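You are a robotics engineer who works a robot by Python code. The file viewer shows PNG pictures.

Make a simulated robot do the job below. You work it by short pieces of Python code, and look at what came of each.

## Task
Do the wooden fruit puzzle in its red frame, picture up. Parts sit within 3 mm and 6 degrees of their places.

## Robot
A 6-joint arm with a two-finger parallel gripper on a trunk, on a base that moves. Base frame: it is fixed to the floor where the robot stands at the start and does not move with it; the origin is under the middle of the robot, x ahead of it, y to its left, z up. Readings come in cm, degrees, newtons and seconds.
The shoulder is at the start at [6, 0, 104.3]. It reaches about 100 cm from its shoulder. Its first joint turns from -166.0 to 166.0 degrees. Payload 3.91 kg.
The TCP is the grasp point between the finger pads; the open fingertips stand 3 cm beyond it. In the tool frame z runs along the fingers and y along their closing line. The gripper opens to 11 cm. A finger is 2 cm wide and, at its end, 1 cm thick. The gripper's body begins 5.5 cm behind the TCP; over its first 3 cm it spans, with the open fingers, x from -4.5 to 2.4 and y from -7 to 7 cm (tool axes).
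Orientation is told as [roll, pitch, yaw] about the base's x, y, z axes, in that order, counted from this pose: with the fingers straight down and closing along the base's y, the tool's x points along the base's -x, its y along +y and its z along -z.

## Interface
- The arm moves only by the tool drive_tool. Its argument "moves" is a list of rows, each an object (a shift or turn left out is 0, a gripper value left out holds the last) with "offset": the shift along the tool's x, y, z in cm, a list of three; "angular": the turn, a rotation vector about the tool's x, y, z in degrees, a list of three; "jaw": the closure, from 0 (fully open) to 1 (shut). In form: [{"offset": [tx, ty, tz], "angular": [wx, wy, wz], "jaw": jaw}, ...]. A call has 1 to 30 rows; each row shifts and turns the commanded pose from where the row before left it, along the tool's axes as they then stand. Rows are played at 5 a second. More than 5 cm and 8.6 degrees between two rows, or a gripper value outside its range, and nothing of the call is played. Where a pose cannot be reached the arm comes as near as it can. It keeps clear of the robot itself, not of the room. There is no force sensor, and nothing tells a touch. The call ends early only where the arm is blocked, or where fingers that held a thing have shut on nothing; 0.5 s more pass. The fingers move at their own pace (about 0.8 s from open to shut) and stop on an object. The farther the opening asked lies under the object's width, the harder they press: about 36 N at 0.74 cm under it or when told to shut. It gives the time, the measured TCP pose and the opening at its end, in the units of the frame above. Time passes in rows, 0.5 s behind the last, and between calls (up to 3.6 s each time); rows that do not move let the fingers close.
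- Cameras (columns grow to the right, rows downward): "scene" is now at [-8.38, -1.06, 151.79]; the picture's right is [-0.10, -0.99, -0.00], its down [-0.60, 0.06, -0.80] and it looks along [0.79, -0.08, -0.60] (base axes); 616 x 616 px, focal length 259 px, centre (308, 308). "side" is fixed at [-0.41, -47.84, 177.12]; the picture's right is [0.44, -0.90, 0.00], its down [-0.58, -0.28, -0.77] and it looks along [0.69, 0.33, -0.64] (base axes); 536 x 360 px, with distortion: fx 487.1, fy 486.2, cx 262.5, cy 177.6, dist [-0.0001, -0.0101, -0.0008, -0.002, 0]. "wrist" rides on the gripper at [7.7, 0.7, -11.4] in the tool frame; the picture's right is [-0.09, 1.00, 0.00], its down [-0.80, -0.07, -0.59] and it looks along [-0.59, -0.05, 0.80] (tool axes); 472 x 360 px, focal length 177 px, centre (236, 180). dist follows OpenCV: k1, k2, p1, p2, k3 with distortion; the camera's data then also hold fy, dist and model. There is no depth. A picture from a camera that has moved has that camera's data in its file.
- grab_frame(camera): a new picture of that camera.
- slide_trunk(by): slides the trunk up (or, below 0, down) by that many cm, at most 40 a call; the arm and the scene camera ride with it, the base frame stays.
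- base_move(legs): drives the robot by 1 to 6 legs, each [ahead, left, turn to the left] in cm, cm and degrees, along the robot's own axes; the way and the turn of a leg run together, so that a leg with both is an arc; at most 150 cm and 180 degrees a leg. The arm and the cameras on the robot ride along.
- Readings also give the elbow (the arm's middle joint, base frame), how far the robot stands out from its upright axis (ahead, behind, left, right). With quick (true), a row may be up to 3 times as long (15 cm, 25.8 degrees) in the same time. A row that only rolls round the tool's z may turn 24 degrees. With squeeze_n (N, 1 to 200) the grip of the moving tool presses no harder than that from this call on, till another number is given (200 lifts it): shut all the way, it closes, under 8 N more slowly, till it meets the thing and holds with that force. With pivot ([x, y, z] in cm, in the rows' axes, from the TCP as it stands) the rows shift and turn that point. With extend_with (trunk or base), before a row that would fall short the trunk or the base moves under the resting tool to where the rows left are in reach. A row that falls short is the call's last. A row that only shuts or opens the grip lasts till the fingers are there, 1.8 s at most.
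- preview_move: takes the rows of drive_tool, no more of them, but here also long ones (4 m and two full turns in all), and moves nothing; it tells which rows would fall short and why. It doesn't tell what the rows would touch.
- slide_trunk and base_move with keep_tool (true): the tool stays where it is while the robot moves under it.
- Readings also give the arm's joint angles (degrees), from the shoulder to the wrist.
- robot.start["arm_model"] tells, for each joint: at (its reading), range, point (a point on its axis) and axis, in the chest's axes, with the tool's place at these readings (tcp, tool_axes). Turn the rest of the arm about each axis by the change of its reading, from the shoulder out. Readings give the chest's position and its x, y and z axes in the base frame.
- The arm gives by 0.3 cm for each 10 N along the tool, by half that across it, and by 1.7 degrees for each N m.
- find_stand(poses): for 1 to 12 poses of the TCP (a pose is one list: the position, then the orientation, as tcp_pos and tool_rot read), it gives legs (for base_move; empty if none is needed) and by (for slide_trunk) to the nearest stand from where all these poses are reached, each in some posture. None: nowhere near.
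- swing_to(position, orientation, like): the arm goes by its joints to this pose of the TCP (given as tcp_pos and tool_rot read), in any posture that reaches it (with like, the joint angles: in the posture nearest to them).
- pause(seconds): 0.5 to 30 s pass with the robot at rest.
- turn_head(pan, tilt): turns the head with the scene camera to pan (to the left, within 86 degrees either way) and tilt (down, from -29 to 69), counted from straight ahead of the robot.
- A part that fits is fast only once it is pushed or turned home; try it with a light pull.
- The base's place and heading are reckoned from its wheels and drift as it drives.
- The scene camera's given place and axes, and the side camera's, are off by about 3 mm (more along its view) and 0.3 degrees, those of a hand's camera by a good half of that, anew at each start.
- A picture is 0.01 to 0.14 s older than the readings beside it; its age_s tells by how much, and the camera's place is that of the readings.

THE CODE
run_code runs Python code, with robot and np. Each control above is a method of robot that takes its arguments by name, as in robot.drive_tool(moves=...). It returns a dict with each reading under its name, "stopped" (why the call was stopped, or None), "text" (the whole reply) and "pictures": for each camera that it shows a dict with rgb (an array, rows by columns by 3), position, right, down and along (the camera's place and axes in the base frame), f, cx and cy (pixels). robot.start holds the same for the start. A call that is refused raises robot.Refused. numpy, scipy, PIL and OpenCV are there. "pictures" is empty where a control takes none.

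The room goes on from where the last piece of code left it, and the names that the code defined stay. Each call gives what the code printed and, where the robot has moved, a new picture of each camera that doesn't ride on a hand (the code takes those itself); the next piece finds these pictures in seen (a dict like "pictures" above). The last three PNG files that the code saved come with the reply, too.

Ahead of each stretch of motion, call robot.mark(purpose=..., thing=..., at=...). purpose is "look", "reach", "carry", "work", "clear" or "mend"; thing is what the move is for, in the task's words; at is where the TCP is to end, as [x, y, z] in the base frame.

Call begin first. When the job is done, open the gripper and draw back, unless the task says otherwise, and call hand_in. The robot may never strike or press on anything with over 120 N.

Request:
begin()

```text
The code runs in /workdir/runs/start0.
time: 0.0
tcp_pos: [15.19, -43.99, 106.65]
tool_rot: [0.1, 0.0, -0.1]
gripper_width: 10.99
joint angles: [69.9, 24.0, 0.0, 88.5, 0.0, 67.5, -69.9]
elbow: [10.42, -12.42, 145.83]
trunk travel left (down, up): [-45.8, 8.2]
robot x, y, heading: [-0.1, -0.24, -0.0]
stands out: [28.0, 28.0, 28.0, 51.0]
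chest position: [0.0, -0.14, 104.21]
chest axes: [[1.0, 0.0, 0.0001], [0.0, 1.0, 0.0013], [-0.0001, -0.0013, 1.0]]
head pan, tilt: [-5.7, 37.2]
at 0 s; pictures: scene, side
```

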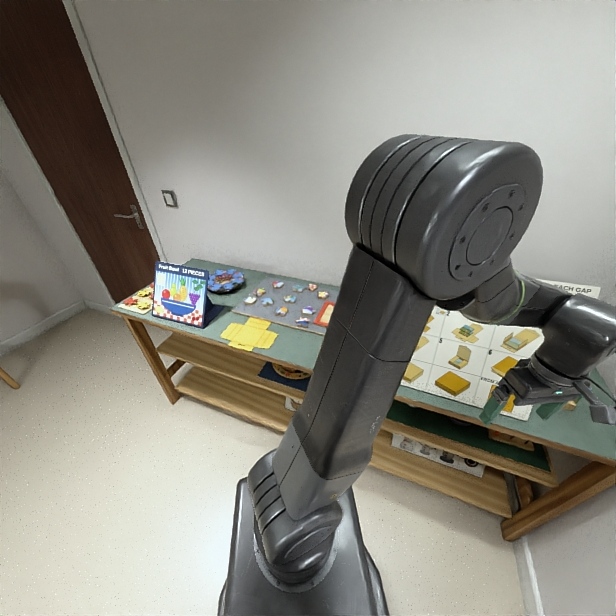

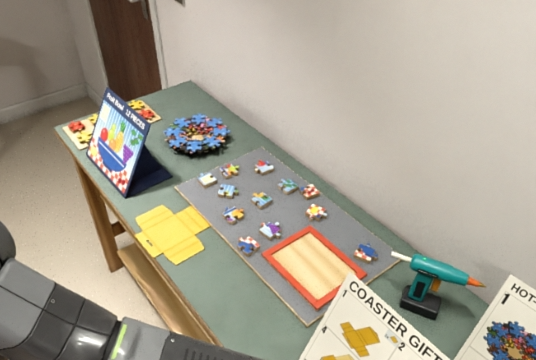

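```python
import numpy as np, cv2
from PIL import Image
print(robot.start.keys())
for k,v in robot.start.items():
    if k not in('pictures',): print(k, v)
for c,p in robot.start['pictures'].items():
    print(c,{k:v for k,v in p.items() if k!='rgb'})
def save(img,name,box=None,s=1):
    a=img if box is None else img[box[1]:box[3],box[0]:box[2]]
    a=cv2.resize(np.ascontiguousarray(a),None,fx=s,fy=s,interpolation=cv2.INTER_CUBIC)
    Image.fromarray(a).save(name)
save(robot.start['pictures']['side']['rgb'],'a.png',(160,130,420,330),5)
save(robot.start['pictures']['scene']['rgb'],'b.png',(100,240,360,370),5)
w=robot.grab_frame(camera='wrist')
print(w['text'])
save(w['pictures']['wrist']['rgb'],'c.png',None,2)
```

```text
dict_keys(['stopped', 'text', 'time', 'tcp_pos', 'tool_rot', 'gripper_width', 'joint angles', 'elbow', 'trunk travel left (down, up)', 'robot x, y, heading', 'stands out', 'chest position', 'chest axes', 'head pan, tilt', 'pictures', 'arm_model'])
stopped None
text time: 0.0
tcp_pos: [15.19, -43.99, 106.65]
tool_rot: [0.1, 0.0, -0.1]
gripper_width: 10.99
joint angles: [69.9, 24.0, 0.0, 88.5, 0.0, 67.5, -69.9]
elbow: [10.42, -12.42, 145.83]
trunk travel left (down, up): [-45.8, 8.2]
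robot x, y, heading: [-0.1, -0.24, -0.0]
stands out: [28.0, 28.0, 28.0, 51.0]
chest position: [0.0, -0.14, 104.21]
chest axes: [[1.0, 0.0, 0.0001], [0.0, 1.0, 0.0013], [-0.0001, -0.0013, 1.0]]
head pan, tilt: [-5.7, 37.2]
time 0.0
tcp_pos [15.19, -43.99, 106.65]
tool_rot [0.1, 0.0, -0.1]
gripper_width 10.99
joint angles [69.9, 24.0, 0.0, 88.5, 0.0, 67.5, -69.9]
elbow [10.42, -12.42, 145.83]
trunk travel left (down, up) [-45.8, 8.2]
robot x, y, heading [-0.1, -0.24, -0.0]
stands out [28.0, 28.0, 28.0, 51.0]
chest position [0.0, -0.14, 104.21]
chest axes [[1.0, 0.0, 0.0001], [0.0, 1.0, 0.0013], [-0.0001, -0.0013, 1.0]]
head pan, tilt [-5.7, 37.2]
arm_model {'at': [69.9, 24.03, 0.0, 88.46, -0.01, 67.49, -69.89], 'range': [[-164.0, 164.0], [-84.0, 118.0], [0.0, 0.0], [2.0, 152.0], [-164.0, 164.0], [-115.0, 115.0], [-172.0, 172.0]], 'point': [[6.01, 0.11, -17.99], [6.01, 0.14, 0.01], [7.82, -4.78, 11.8], [10.47, -11.96, 41.34], [13.47, -20.17, 32.32], [15.13, -43.66, 22.99], [15.13, -43.68, 15.99]], 'axis': [[-0.0001, -0.0013, -1.0], [0.9391, 0.3437, -0.0006], [0.0, 0.0, 0.0], [0.9391, 0.3437, -0.0006], [0.3175, -0.8681, -0.3815], [0.939, 0.3438, -0.0008], [-0.0002, -0.0017, -1.0]], 'slides': [False, False, False, False, False, False, False], 'tcp': [15.12, -43.7, 2.49], 'tool_axes': [[-1.0, 0.0001, 0.0002], [0.0001, 1.0, -0.0017], [-0.0002, -0.0017, -1.0]]}
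scene {'position': array([ -8.38,  -1.06, 151.79]), 'right': array([-0.0997, -0.995 , -0.0013]), 'down': array([-0.6017,  0.0614, -0.7964]), 'along': array([ 0.7925, -0.0786, -0.6048]), 'f': 259.4, 'cx': 308.0, 'cy': 308.0, 'age_s': 0.046}
wrist {'position': array([  7.41, -43.24, 118.01]), 'right': array([8.790e-02, 9.961e-01, 6.000e-04]), 'down': array([ 0.8012, -0.071 ,  0.5942]), 'along': array([ 0.592 , -0.0518, -0.8043]), 'f': 177.0, 'cx': 236.0, 'cy': 180.0, 'age_s': 0.037}
side {'position': array([ -0.41, -47.84, 177.12]), 'right': array([ 0.4371, -0.8994,  0.    ]), 'down': array([-0.5789, -0.2813, -0.7653]), 'along': array([ 0.6883,  0.3345, -0.6436]), 'f': 487.1, 'cx': 262.5, 'cy': 177.6, 'fy': 486.2, 'dist': array([-0.0001, -0.0101, -0.0008, -0.002 ,  0.    ]), 'model': 'radial', 'age_s': 0.048}
taken
at 0 s; pictures: a.png, b.png, c.png
```

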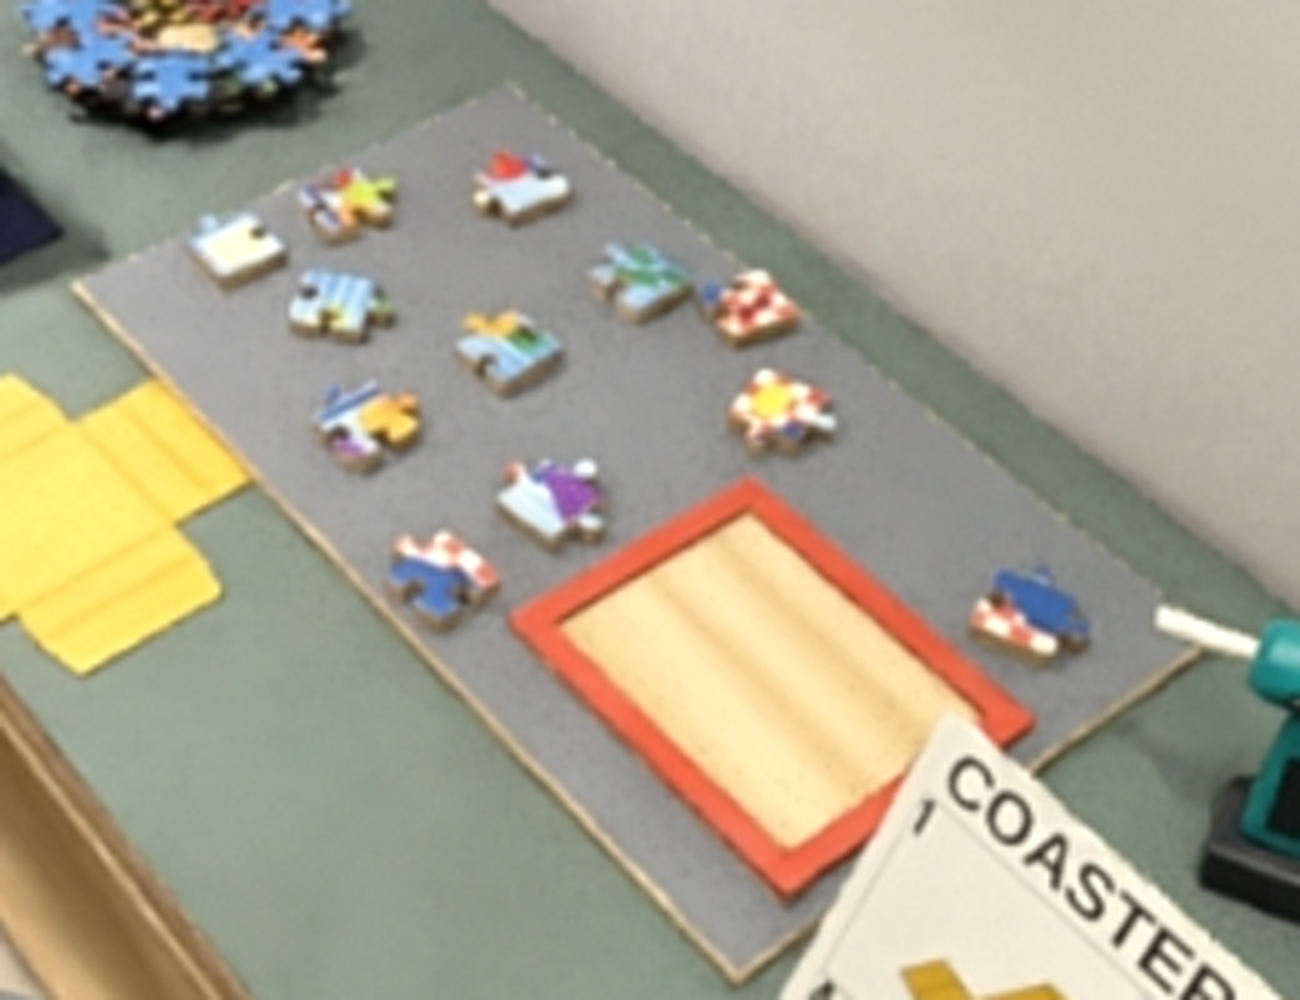

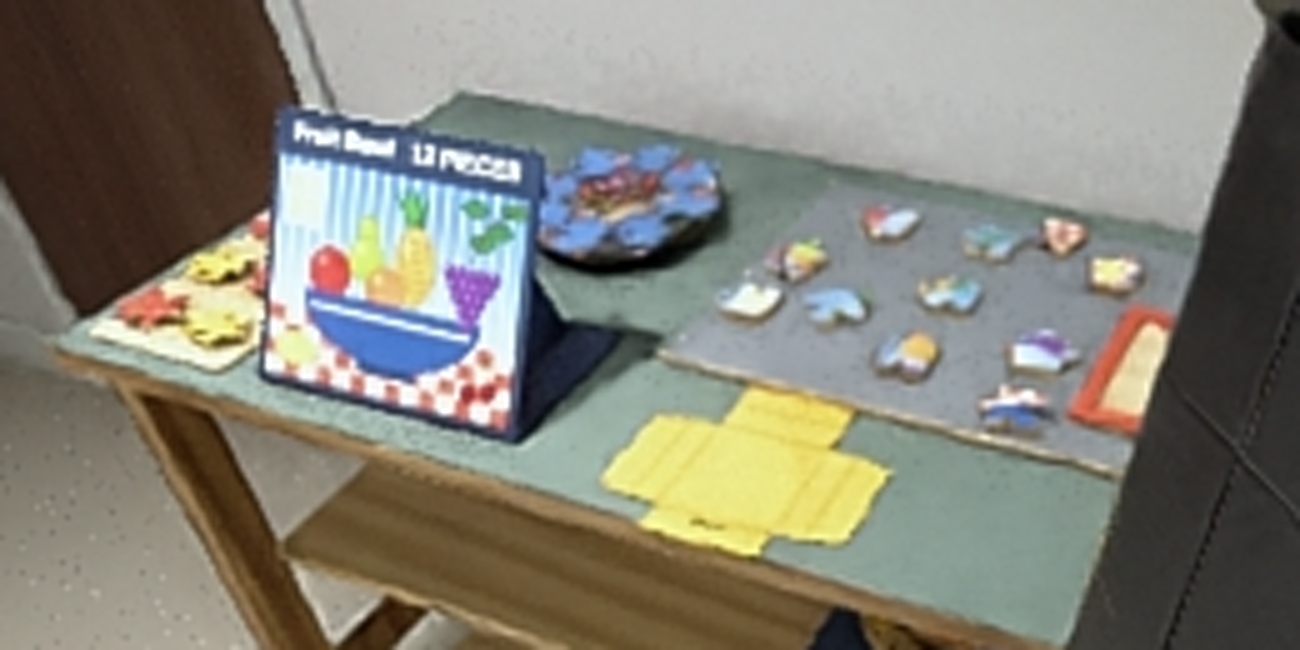

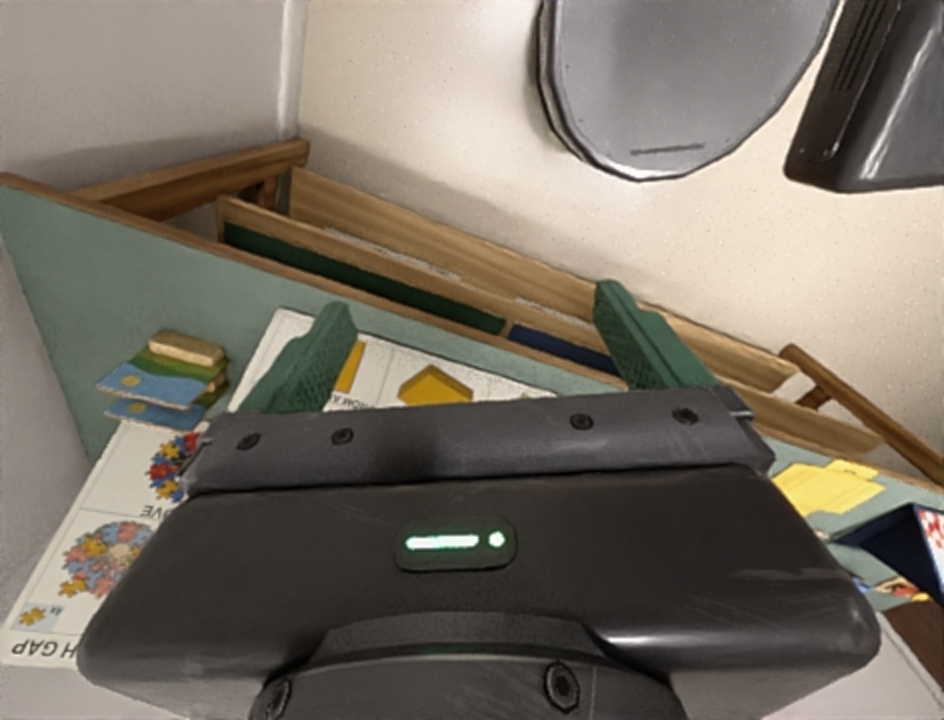

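```python
S0=robot.start['pictures']
def camR(p):
    R=np.stack([p['right'],p['down'],p['along']],1).astype(float)
    u,s,vt=np.linalg.svd(R); return u@vt
def Kof(p): return np.array([[p['f'],0,p['cx']],[0,p.get('fy',p['f']),p['cy']],[0,0,1.]])
def ray(p,uv):
    d=np.array(p.get('dist',np.zeros(5)),float)
    n=cv2.undistortPoints(np.array(uv,float).reshape(-1,1,2),Kof(p),d).reshape(-1,2)
    r=np.c_[n,np.ones(len(n))]@camR(p).T
    return r/np.linalg.norm(r,axis=1,keepdims=True)
def proj(p,X):
    X=np.asarray(X,float); sh=X.shape[:-1]
    c=(X.reshape(-1,3)-p['position'])@camR(p)
    x=c[:,0]/c[:,2]; y=c[:,1]/c[:,2]
    if 'dist' in p:
        k1,k2,p1,p2,k3=p['dist']; r2=x*x+y*y; g=1+k1*r2+k2*r2**2+k3*r2**3
        x,y=x*g+2*p1*x*y+p2*(r2+2*x*x), y*g+p1*(r2+2*y*y)+2*p2*x*y
    return np.stack([p['f']*x+p['cx'],p.get('fy',p['f'])*y+p['cy']],1).reshape(*sh,2)
def onz(p,uv,z):
    r=ray(p,uv); t=(z-p['position'][2])/r[:,2]
    return p['position']+r*t[:,None]
def tri(obs):
    A=np.zeros((3,3));b=np.zeros(3)
    for p,uv in obs:
        r=ray(p,uv)[0]; M=np.eye(3)-np.outer(r,r); A+=M;b+=M@p['position']
    X=np.linalg.solve(A,b)
    return X,[np.round(proj(p,X)-uv,2) for p,uv in obs]
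sd=lambda u,v:(160+(u+.5)/5-.5,130+(v+.5)/5-.5)
sc=lambda u,v:(100+(u+.5)/5-.5,240+(v+.5)/5-.5)
for n,a,b in [('mat near left',(75,285),(660,352)),('mat far left',(513,84),(832,182)),('frame near left',(511,617),(1070,410)),('frame far left',(751,478),(1132,308)),('lemon',(770,402),(1108,272)),('window',(235,248),(752,298)),('yellow',(82,673),(760,557))]:
    print(n,tri([(S0['side'],sd(*a)),(S0['scene'],sc(*b))]))
save(S0['side']['rgb'],'a.png',None,2.5)
save(S0['scene']['rgb'],'b.png',(300,230,616,480),4)
```

```text
mat near left (array([87.38763869, 24.19310984, 80.44289763]), [array([0.15, 0.59]), array([-0.23, -0.34])])
mat far left (array([118.20824788,   9.82661703,  79.51609288]), [array([0.24, 0.93]), array([-0.32, -0.5 ])])
frame near left (array([ 74.10568099, -11.46815196,  81.77587782]), [array([0.12, 0.91]), array([-0.28, -0.48])])
frame far left (array([ 88.77291175, -18.91005187,  81.4733824 ]), [array([0.26, 1.61]), array([-0.48, -0.82])])
lemon (array([ 95.04733721, -17.57434028,  81.31796875]), [array([0.24, 1.33]), array([-0.4 , -0.67])])
window (array([93.0333006 , 16.25499951, 81.93108616]), [array([0.19, 0.79]), array([-0.29, -0.45])])
yellow (array([71.58292543, 15.10993961, 68.08608341]), [array([-0.6 , -3.51]), array([1.28, 1.97])])
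at 0 s; pictures: a.png, b.png
```

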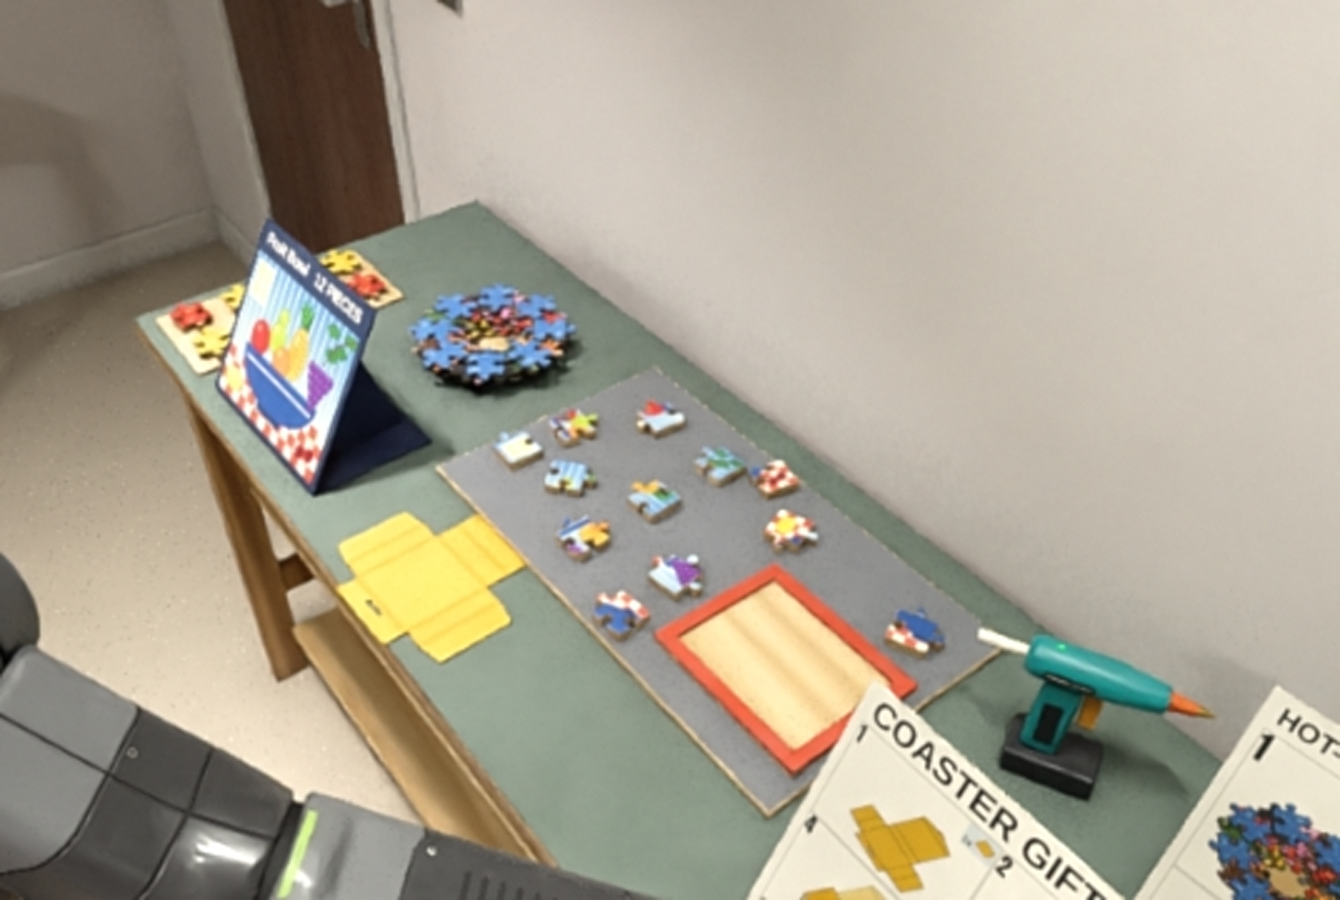

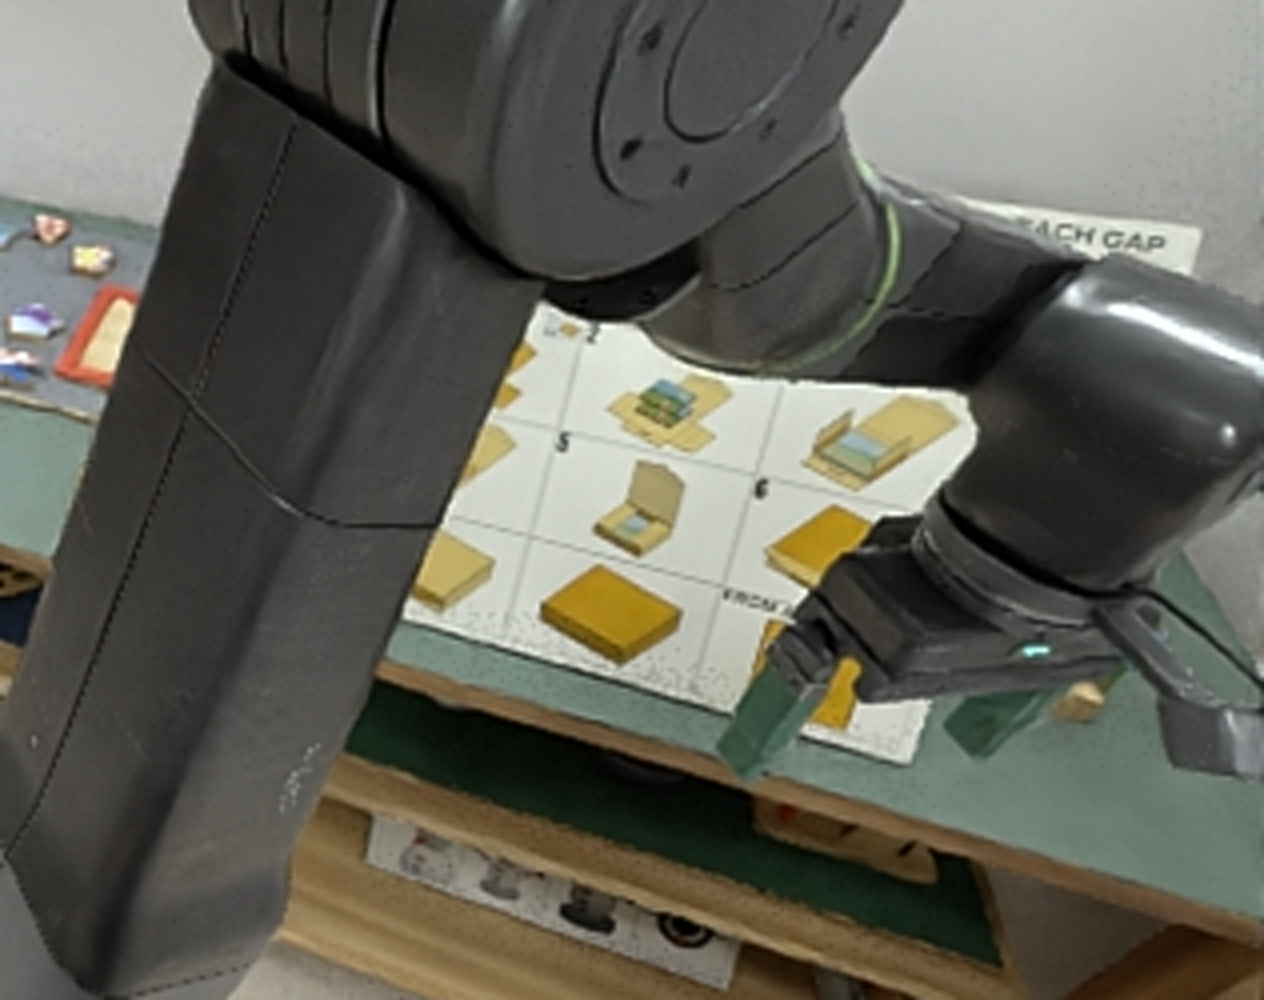

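```python
def ortho(p,c,z,half,res,ang=0,img=None):
    # picture up = direction ang (deg) in base; right = ang-90
    hx,hy=(half,half) if np.isscalar(half) else half
    W=int(round(2*hx*res));H=int(round(2*hy*res))
    a=np.radians(ang); up=np.array([np.cos(a),np.sin(a)]); rt=np.array([np.sin(a),-np.cos(a)])
    u,v=np.meshgrid((np.arange(W)+.5)/res-hx,hy-(np.arange(H)+.5)/res)
    XY=np.array(c[:2])+u[...,None]*rt+v[...,None]*up
    X=np.concatenate([XY,np.full((H,W,1),z)],2)
    m=proj(p,X).astype(np.float32)
    return cv2.remap(p['rgb'] if img is None else img,m[...,0],m[...,1],cv2.INTER_CUBIC)
def grid(im,c,half,res,step):
    im=im.copy(); hx,hy=(half,half) if np.isscalar(half) else half
    for x in np.arange(np.ceil((c[0]-hy)/step)*step,c[0]+hy,step):
        v=int((c[0]+hy-x)*res); cv2.line(im,(0,v),(im.shape[1],v),(255,255,255),1); cv2.putText(im,'%g'%x,(2,v-2),0,.5,(255,0,0),1)
    for y in np.arange(np.ceil((c[1]-hx)/step)*step,c[1]+hx,step):
        u=int((c[1]+hx-y)*res); cv2.line(im,(u,0),(u,im.shape[0]),(255,255,255),1); cv2.putText(im,'%g'%y,(u+2,12),0,.5,(255,0,0),1)
    return im
def avg(cam,n=8):
    ps=[robot.grab_frame(camera=cam)['pictures'][cam] for i in range(n)]
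    p=dict(ps[-1]); p['f32']=np.mean([q['rgb'].astype(np.float32) for q in ps],0); p['rgb']=np.clip(p['f32']+.5,0,255).astype(np.uint8)
    p['sd']=float(np.std([q['rgb'].astype(np.float32) for q in ps],0).mean())
    return p
r=robot.grab_frame(camera='side'); print(r.keys(), r.get('time'))
side0=avg('side',3); print(side0['sd'])
save(grid(ortho(side0,(80,0),80.3,(75,55),9),(80,0),(75,55),9,10),'a.png')
save(grid(ortho(S0['scene'],(60,-20),80.3,(100,75),6),(60,-20),(100,75),6,10),'b.png')
save(ortho(side0,(90,-10),81.3,(33,20),22,-25),'c.png')
```

```text
dict_keys(['stopped', 'text', 'taken', 'pictures']) None
0.735872745513916
at 0 s; pictures: a.png, b.png, c.png
```

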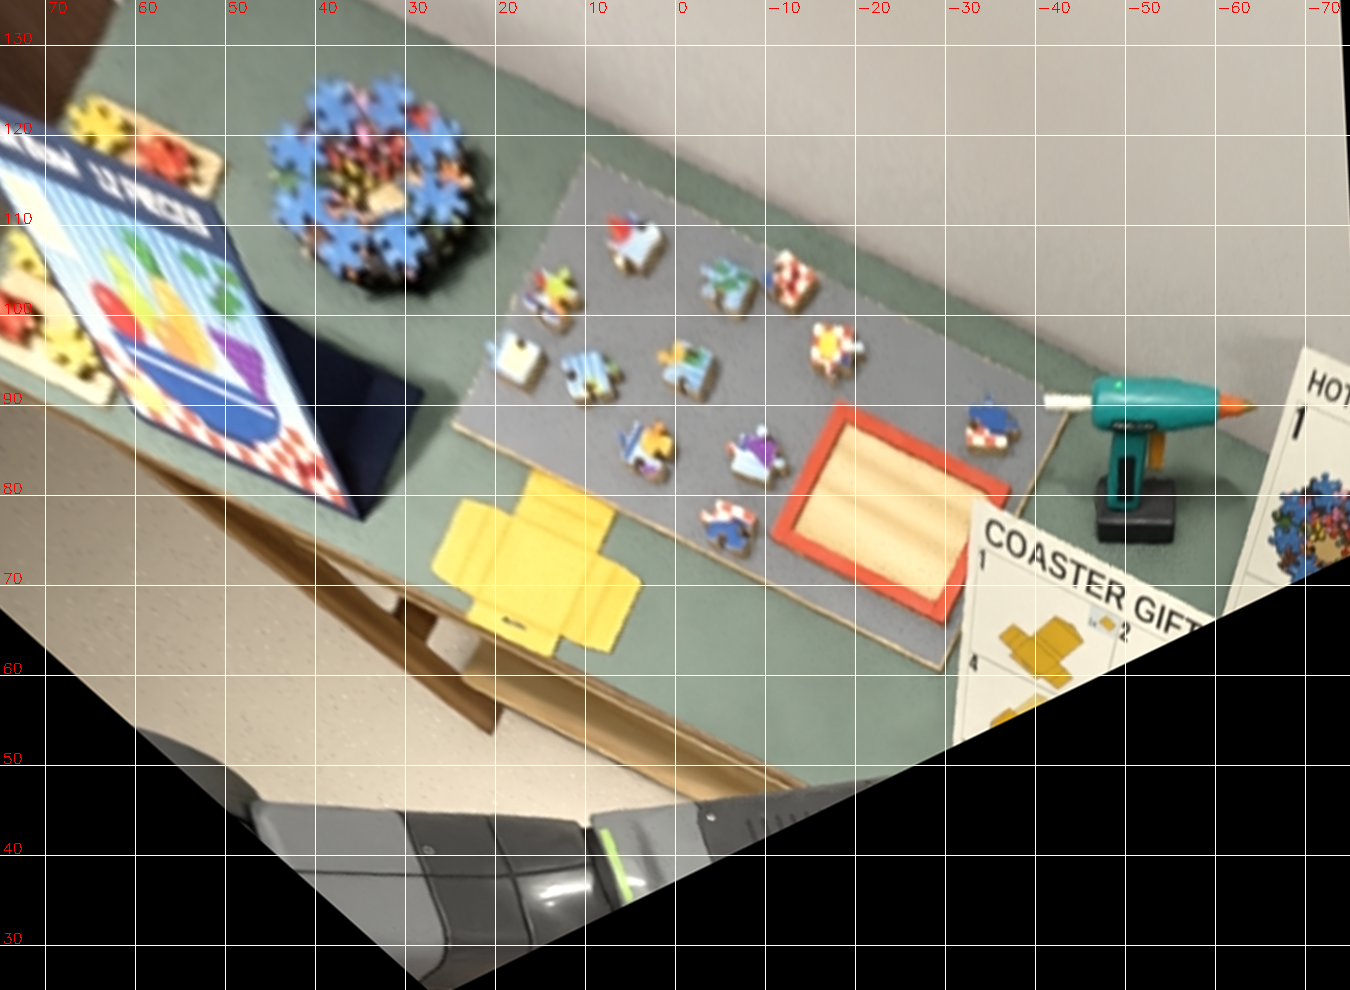

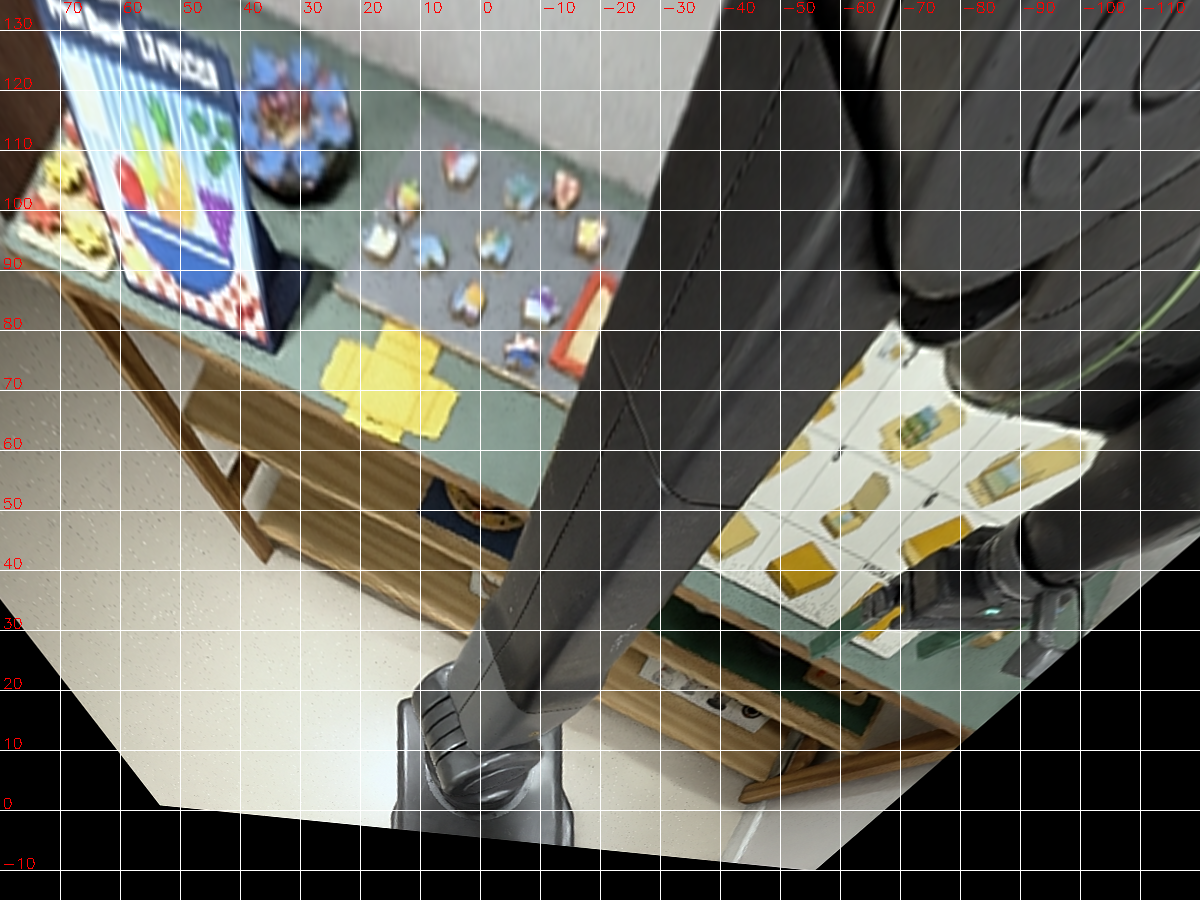

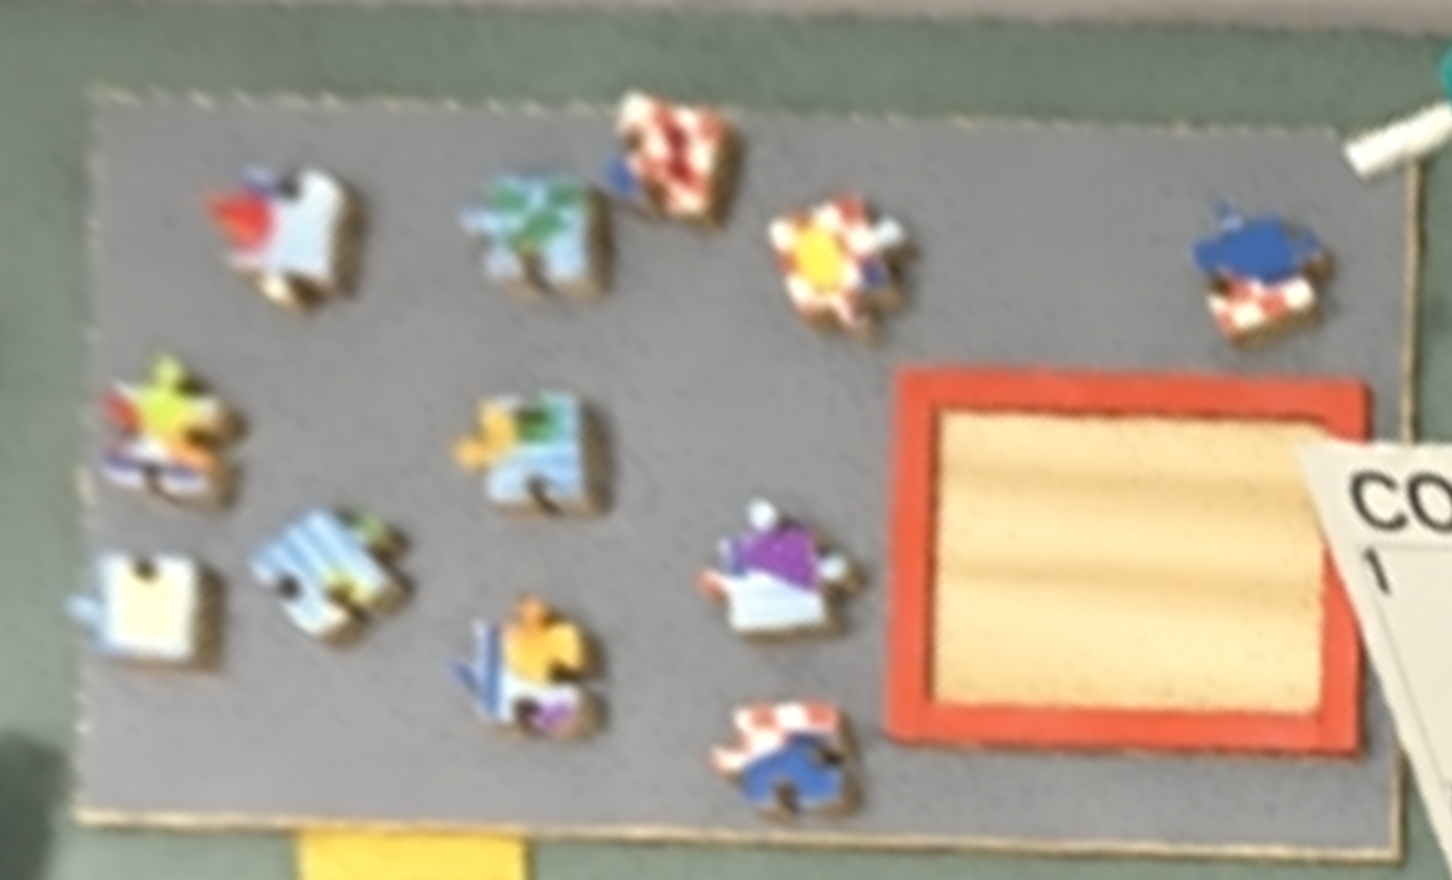

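```python
A0=np.radians(-26.7); nn=np.array([np.cos(A0),np.sin(A0),0]); ll=np.array([-np.sin(A0),np.cos(A0),0])
def NL(X): X=np.atleast_2d(X); return np.round(np.c_[X@nn,X@ll,X[:,2]],1)
print('feet',NL(onz(S0['scene'],[(172,404),(503,540),(513,542)],0)))
print('wall base',NL(onz(S0['scene'],[(85,310),(110,316),(520,540),(530,610)],0)))
print('edge scene',NL(onz(S0['scene'],[(111,309),(200,336),(300,367),(420,404),(600,461)],80)))
print('edge side',NL(onz(S0['side'],[(54,127),(120,218),(215,345)],80)))
print('back side',NL(onz(S0['side'],[(191,80),(300,163),(400,235),(480,297)],80)))
print('foot side',NL(onz(S0['side'],[(111,272)],0)))
save(S0['scene']['rgb'],'a.png',(60,260,616,616),2.5)
save(S0['scene']['rgb'],'b.png',(460,270,616,450),6)
```

```text
feet [[ 51.5 112.8   0. ]
 [ 51.4 -74.8   0. ]
 [ 52.2 -78.8   0. ]]
wall base [[100.3 265.8   0. ]
 [102.3 234.9   0. ]
 [ 54.1 -81.9   0. ]
 [ 31.8 -80.4   0. ]]
edge scene [[ 48.5 112.9  80. ]
 [ 48.5  63.   80. ]
 [ 48.1  19.6  80. ]
 [ 47.9 -20.4  80. ]
 [ 47.2 -64.2  80. ]]
edge side [[ 49.7 115.5  80. ]
 [ 48.6  59.1  80. ]
 [ 48.2   9.6  80. ]]
back side [[105.6 115.5  80. ]
 [105.2  47.3  80. ]
 [106.2   6.8  80. ]
 [105.7 -18.4  80. ]]
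foot side [[ 52.9 113.    0. ]]
at 0 s; pictures: a.png, b.png
```

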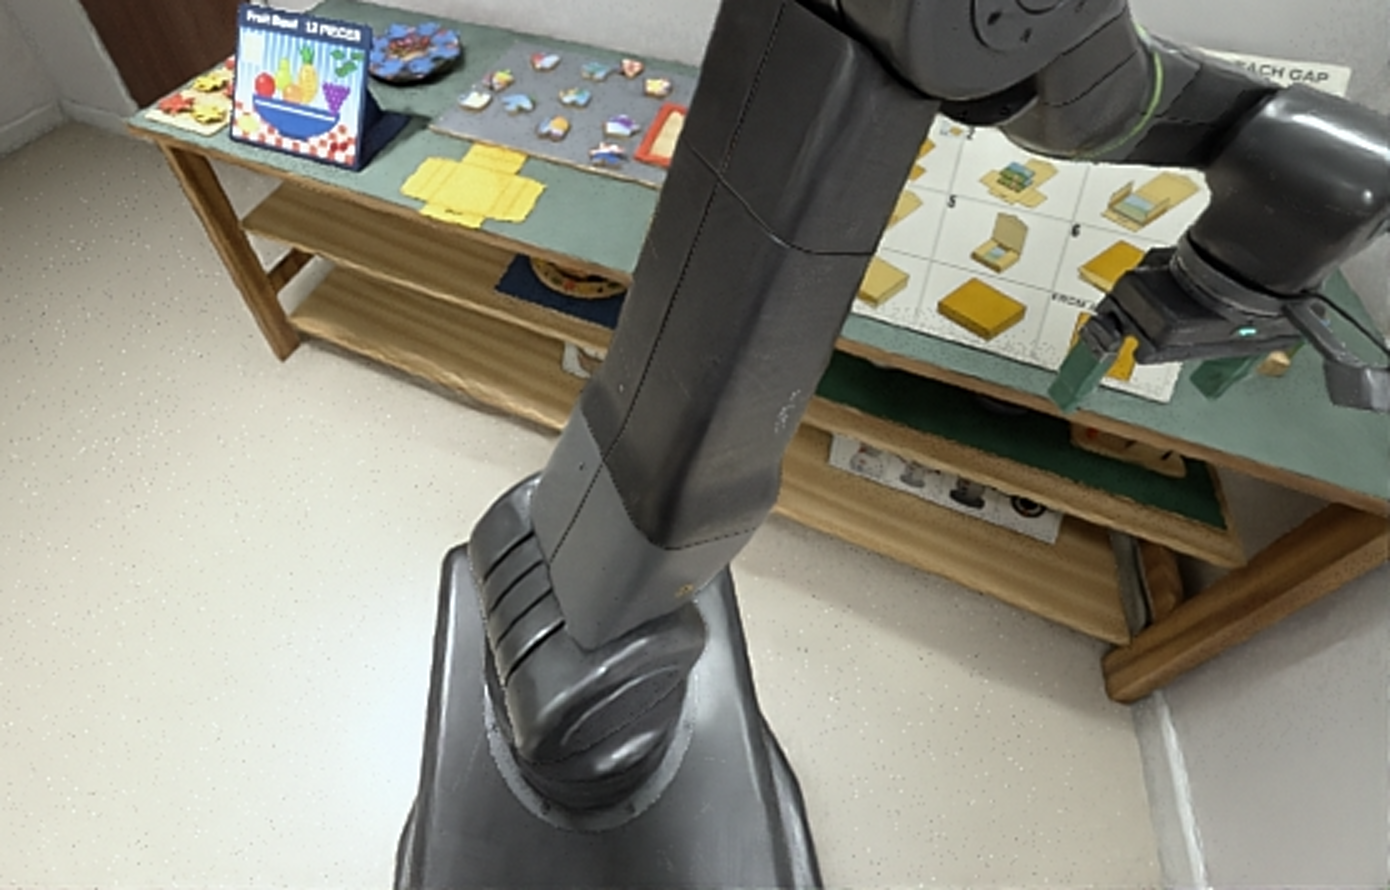

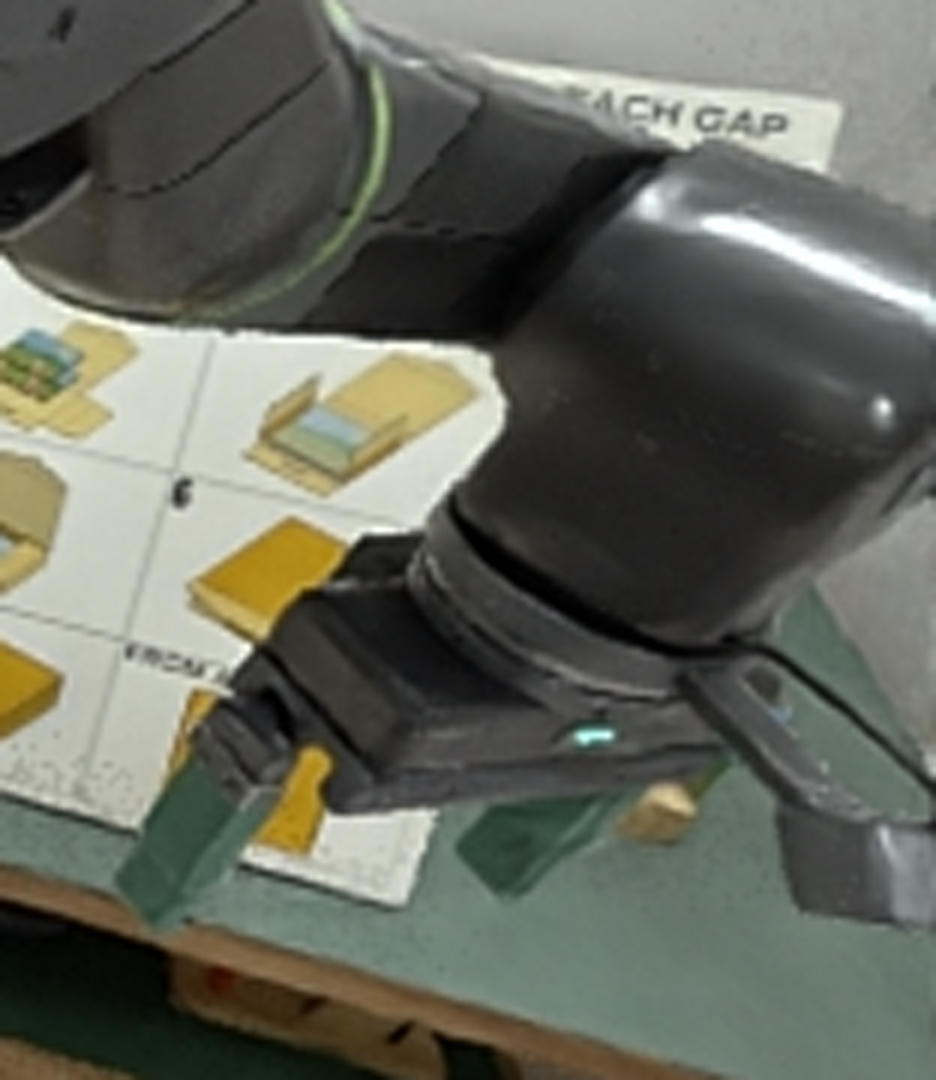

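```python
def W(n,l,z): return n*nn+l*ll+np.array([0,0,z])
tgt=W(20,31,0)[:2]-np.array([-0.1,-0.24]); th=A0
M=np.array([[np.sin(th),-(1-np.cos(th))],[1-np.cos(th),np.sin(th)]])/th
ab=np.linalg.solve(M,tgt); print(tgt,ab)
robot.mark(purpose='reach',thing='wooden fruit puzzle pieces',at=[float(v) for v in W(35.2,-13,106.6)])
r=robot.base_move(legs=[[float(ab[0]),float(ab[1]),-26.7]])
print(r['text']); last=r
```

```text
[31.89631672 18.94813307] [26.90206058 26.03587776]
time: 2.5
tcp_pos: [25.63, -27.01, 106.55]
tool_rot: [0.1, 0.0, -26.8]
gripper_width: 10.99
joint angles: [69.9, 24.1, 0.0, 88.4, 0.0, 67.5, -69.9]
elbow: [35.95, 3.53, 145.76]
trunk travel left (down, up): [-45.8, 8.2]
robot x, y, heading: [31.85, 19.07, -26.6]
stands out: [28.0, 28.0, 28.0, 51.1]
chest position: [31.9, 18.77, 104.16]
chest axes: [[0.8926, -0.4508, 0.0005], [0.4508, 0.8926, 0.0017], [-0.0012, -0.0013, 1.0]]
head pan, tilt: [-5.7, 37.2]
at 2 s; pictures: scene, side
```

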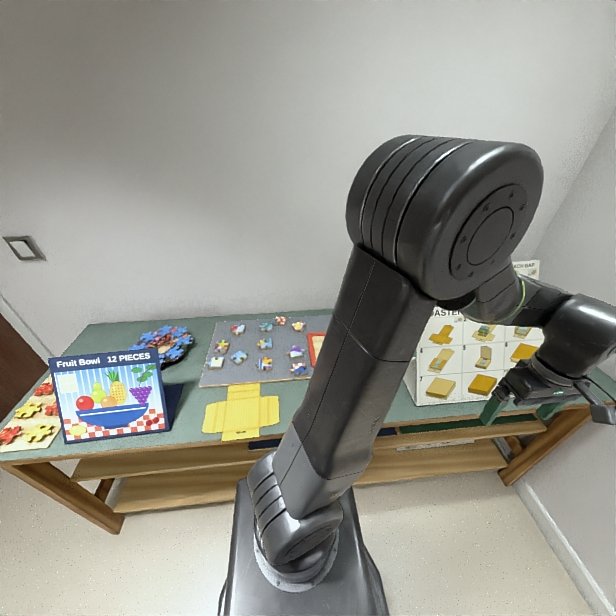

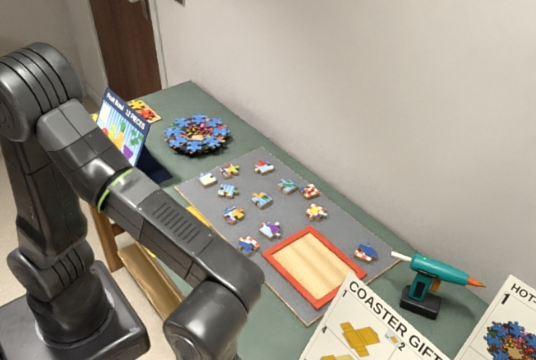

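```python
sc1=avg('scene',6); print(sc1['sd'])
wr1=avg('wrist',4); print(wr1['sd'])
src=np.float32([(52,372),(157,361),(166,429),(66,440)])
Hm=cv2.getPerspectiveTransform(src,np.float32([(0,0),(1000,0),(1000,750),(0,750)]))
box=cv2.warpPerspective(sc1['rgb'],Hm,(1000,750),flags=cv2.INTER_CUBIC)
for i in range(1,4): cv2.line(box,(250*i,0),(250*i,750),(0,0,0),1)
for i in range(1,3): cv2.line(box,(0,250*i),(1000,250*i),(0,0,0),1)
save(box,'a.png')
save(sc1['rgb'],'b.png',(190,300,340,400),8)
save(wr1['rgb'],'c.png',None,2.5)
print(NL(onz(sc1,[(416,405),(480,402)],80)))
rr=ray(side0,(349.5,271.5))[0]
for z in (104,106,108,110,112):
    X=onz(side0,(349.5,271.5),z); print(NL(X),proj(sc1,X))
```

```text
1.0180236101150513
1.6245232820510864
[[ 53.4  -7.1  80. ]
 [ 52.4 -27.3  80. ]]
[[ 70.2  -5.9 104. ]] [[408.06351683 309.97087497]]
[[ 68.9  -6.9 106. ]] [[414.83963969 307.12757537]]
[[ 67.5  -7.9 108. ]] [[422.01829309 304.11537167]]
[[ 66.2  -9.  110. ]] [[429.63644304 300.91875273]]
[[ 64.8 -10.  112. ]] [[437.73572479 297.52024815]]
at 2 s; pictures: a.png, b.png, c.png
```

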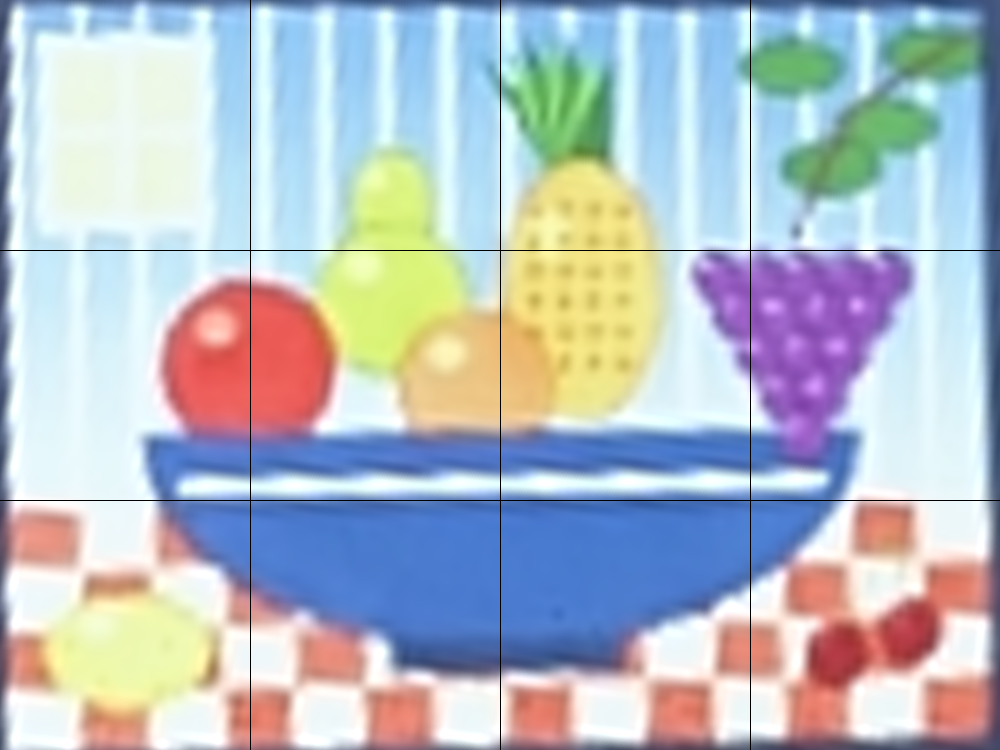

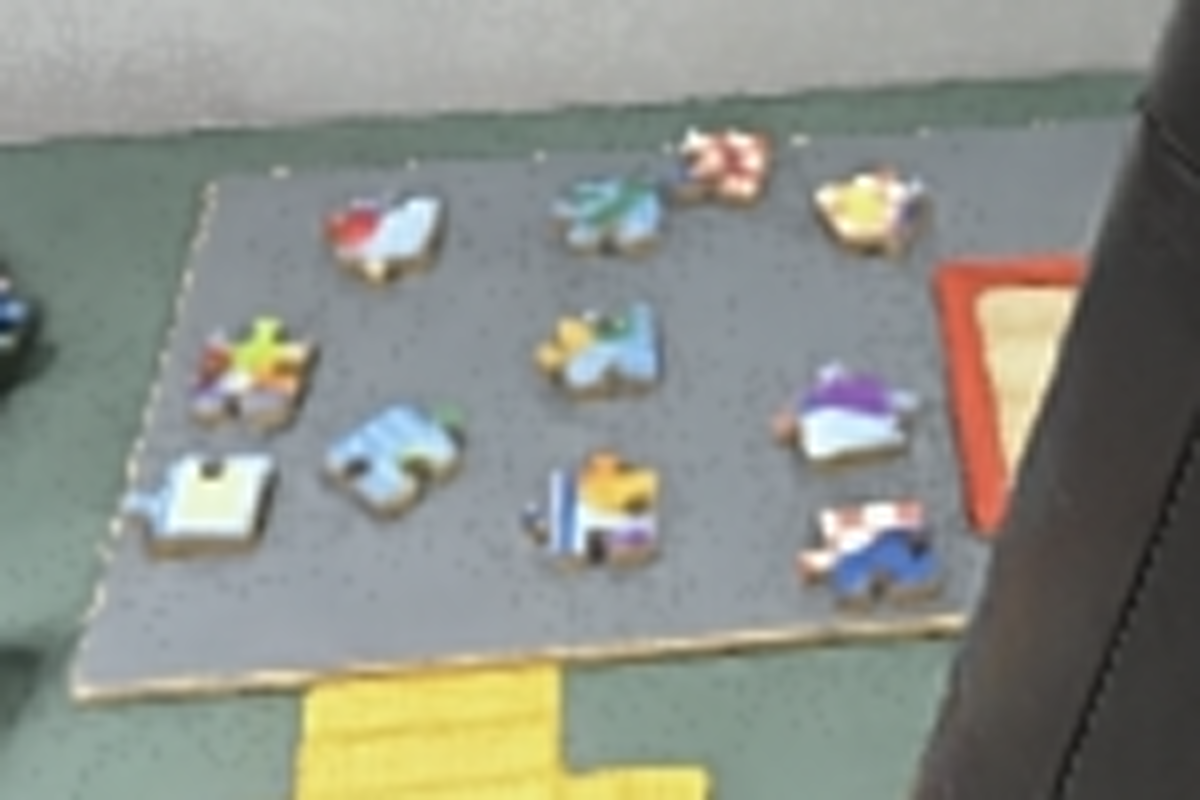

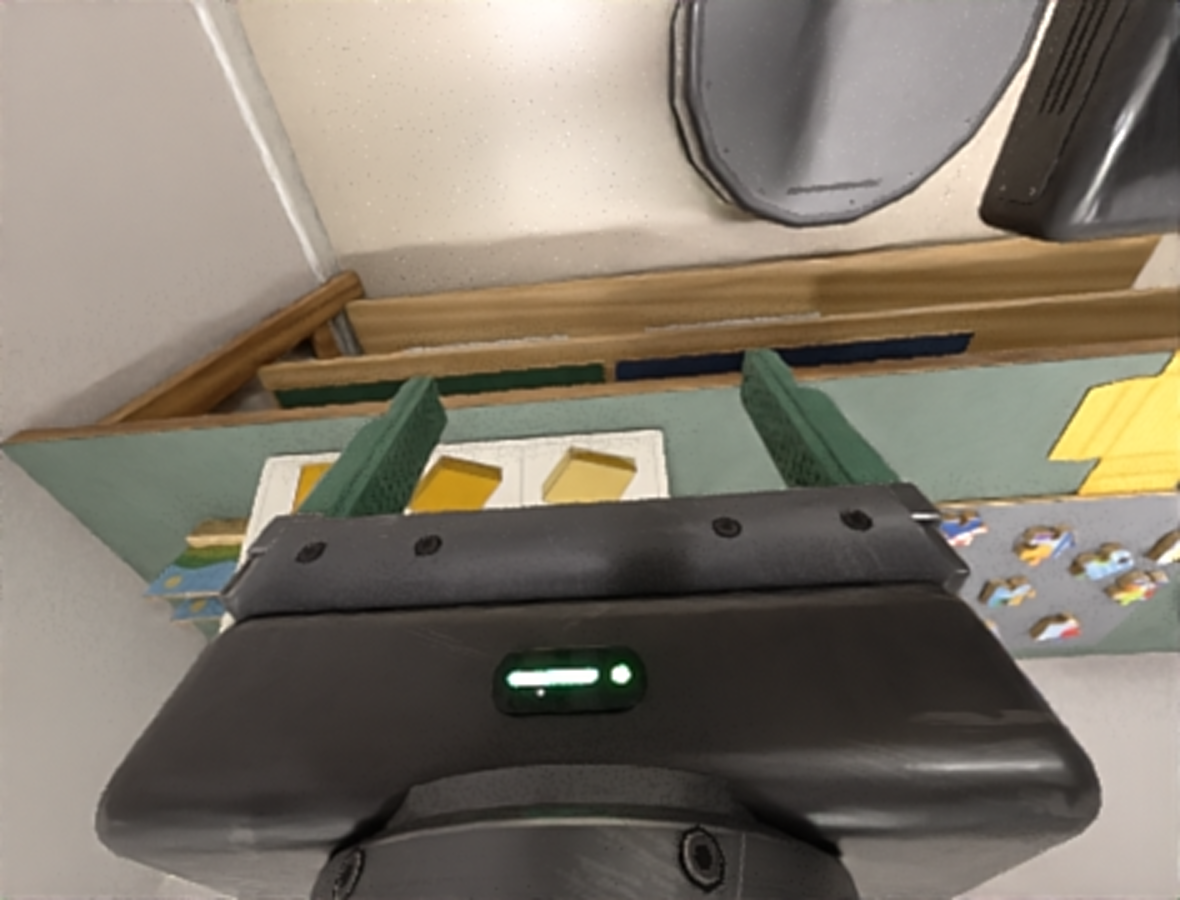

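```python
from scipy.spatial.transform import Rotation as Rot
from scipy.optimize import least_squares
from scipy import ndimage as ndi
R0=np.diag([-1.,1,-1])
def Rof(rpy): return Rot.from_euler('xyz',rpy,degrees=True).as_matrix()@R0
def Ryaw(y): return Rof([0,0,y])
def wrap(a): return (a+180)%360-180
def cur():
    # position, rotation, unwrapped yaw (through the joints)
    j=last['joint angles']; y0=last['robot x, y, heading'][2]-j[0]-j[6]
    y=y0+wrap(last['tool_rot'][2]-y0)
    return np.array(last['tcp_pos'],float),Rof(last['tool_rot']),y
def rows_from(P,Rs,J,p0,Rs0):
    rows=[];p,R=p0,Rs0
    for q,Q,j in zip(P,Rs,J):
        row={'offset':[round(float(v),4) for v in R.T@(q-p)],'angular':[round(float(v),4) for v in Rot.from_matrix(R.T@Q).as_rotvec(degrees=True)]}
        if j is not None: row['jaw']=round(float(j),4)
        rows.append(row);p,R=q,Q
    return rows
def rounded(pts,rad):
    pts=[np.array(p,float) for p in pts]; out=[pts[0]]
    for i in range(1,len(pts)-1):
        a,b,c=pts[i-1:i+2]; rd=rad[i-1] if hasattr(rad,'__len__') else rad
        la,lc=np.linalg.norm(b-a),np.linalg.norm(c-b)
        p=b+(a-b)*min(rd/la,.5); q=b+(c-b)*min(rd/lc,.5)
        for t in np.linspace(0,1,20): out.append((1-t)**2*p+2*t*(1-t)*b+t*t*q)
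    out.append(pts[-1]); out=np.array(out)
    s=np.r_[0,np.cumsum(np.linalg.norm(np.diff(out,axis=0),axis=1)+1e-9)]
    ss=np.linspace(0,s[-1],600)
    return np.stack([np.interp(ss,s,out[:,k]) for k in range(3)],1),ss
def plan(pts,yaw=None,width=None,rad=6,v=4.6,acc=1.6,turn=(0,0),jawwin=(.1,.7),level=True,vend=.3):
    p0,Rc,y0=cur()
    if yaw is None: yaw=y0
    C,ss=rounded([p0]+list(pts),rad); L=ss[-1]
    f=np.clip((ss-turn[0])/max(L-turn[0]-turn[1],1e-6),0,1); Y=y0+(yaw-y0)*f
    de=np.maximum(np.diff(ss),np.abs(np.diff(Y))*v/8.3); e=np.r_[0,np.cumsum(de)]
    em=(e[1:]+e[:-1])/2
    sp=np.minimum(v,np.sqrt(vend**2+2*acc*np.minimum(em,e[-1]-em)))
    t=np.r_[0,np.cumsum(de/sp)]; N=max(1,int(np.ceil(t[-1]))); tt=np.linspace(0,t[-1],N+1)[1:]
    P=np.stack([np.interp(tt,t,C[:,k]) for k in range(3)],1); YY=np.interp(tt,t,Y)
    tilt=Rot.from_matrix(Rc@Ryaw(y0).T).as_rotvec()
    Rs=[Rot.from_rotvec(tilt*((1-(i+1)/N) if level else 1)).as_matrix()@Ryaw(y) for i,y in enumerate(YY)]
    J=[None]*N
    if width is not None:
        k=min(N-1,int(N*jawwin[0])); J[k]=1-width/11
    return rows_from(P,Rs,J,p0,Rc)
LOG=[]
def play(rows,**kw):
    global last
    for i in range(0,len(rows),30):
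        r=robot.drive_tool(moves=rows[i:i+30],**kw); last=r; LOG.append({k:v for k,v in r.items() if k!='pictures'})
        if r['stopped']: print('STOPPED',r['stopped']); print(r['text']); break
    print('t',r['time'],'rows',len(rows),'tcp',r['tcp_pos'],'nl',NL(np.array(r['tcp_pos']))[0],r['tool_rot'],'w',r['gripper_width'],'j',r['joint angles'],'chest',r['chest position'])
    return r
rows=plan([W(50,14,104),W(84,22,96)],yaw=-26.7,rad=15)
print(len(rows)); print(robot.preview_move(moves=rows)['text'])
```

```text
17
every row is in reach
at 2 s; pictures: scene, side
```

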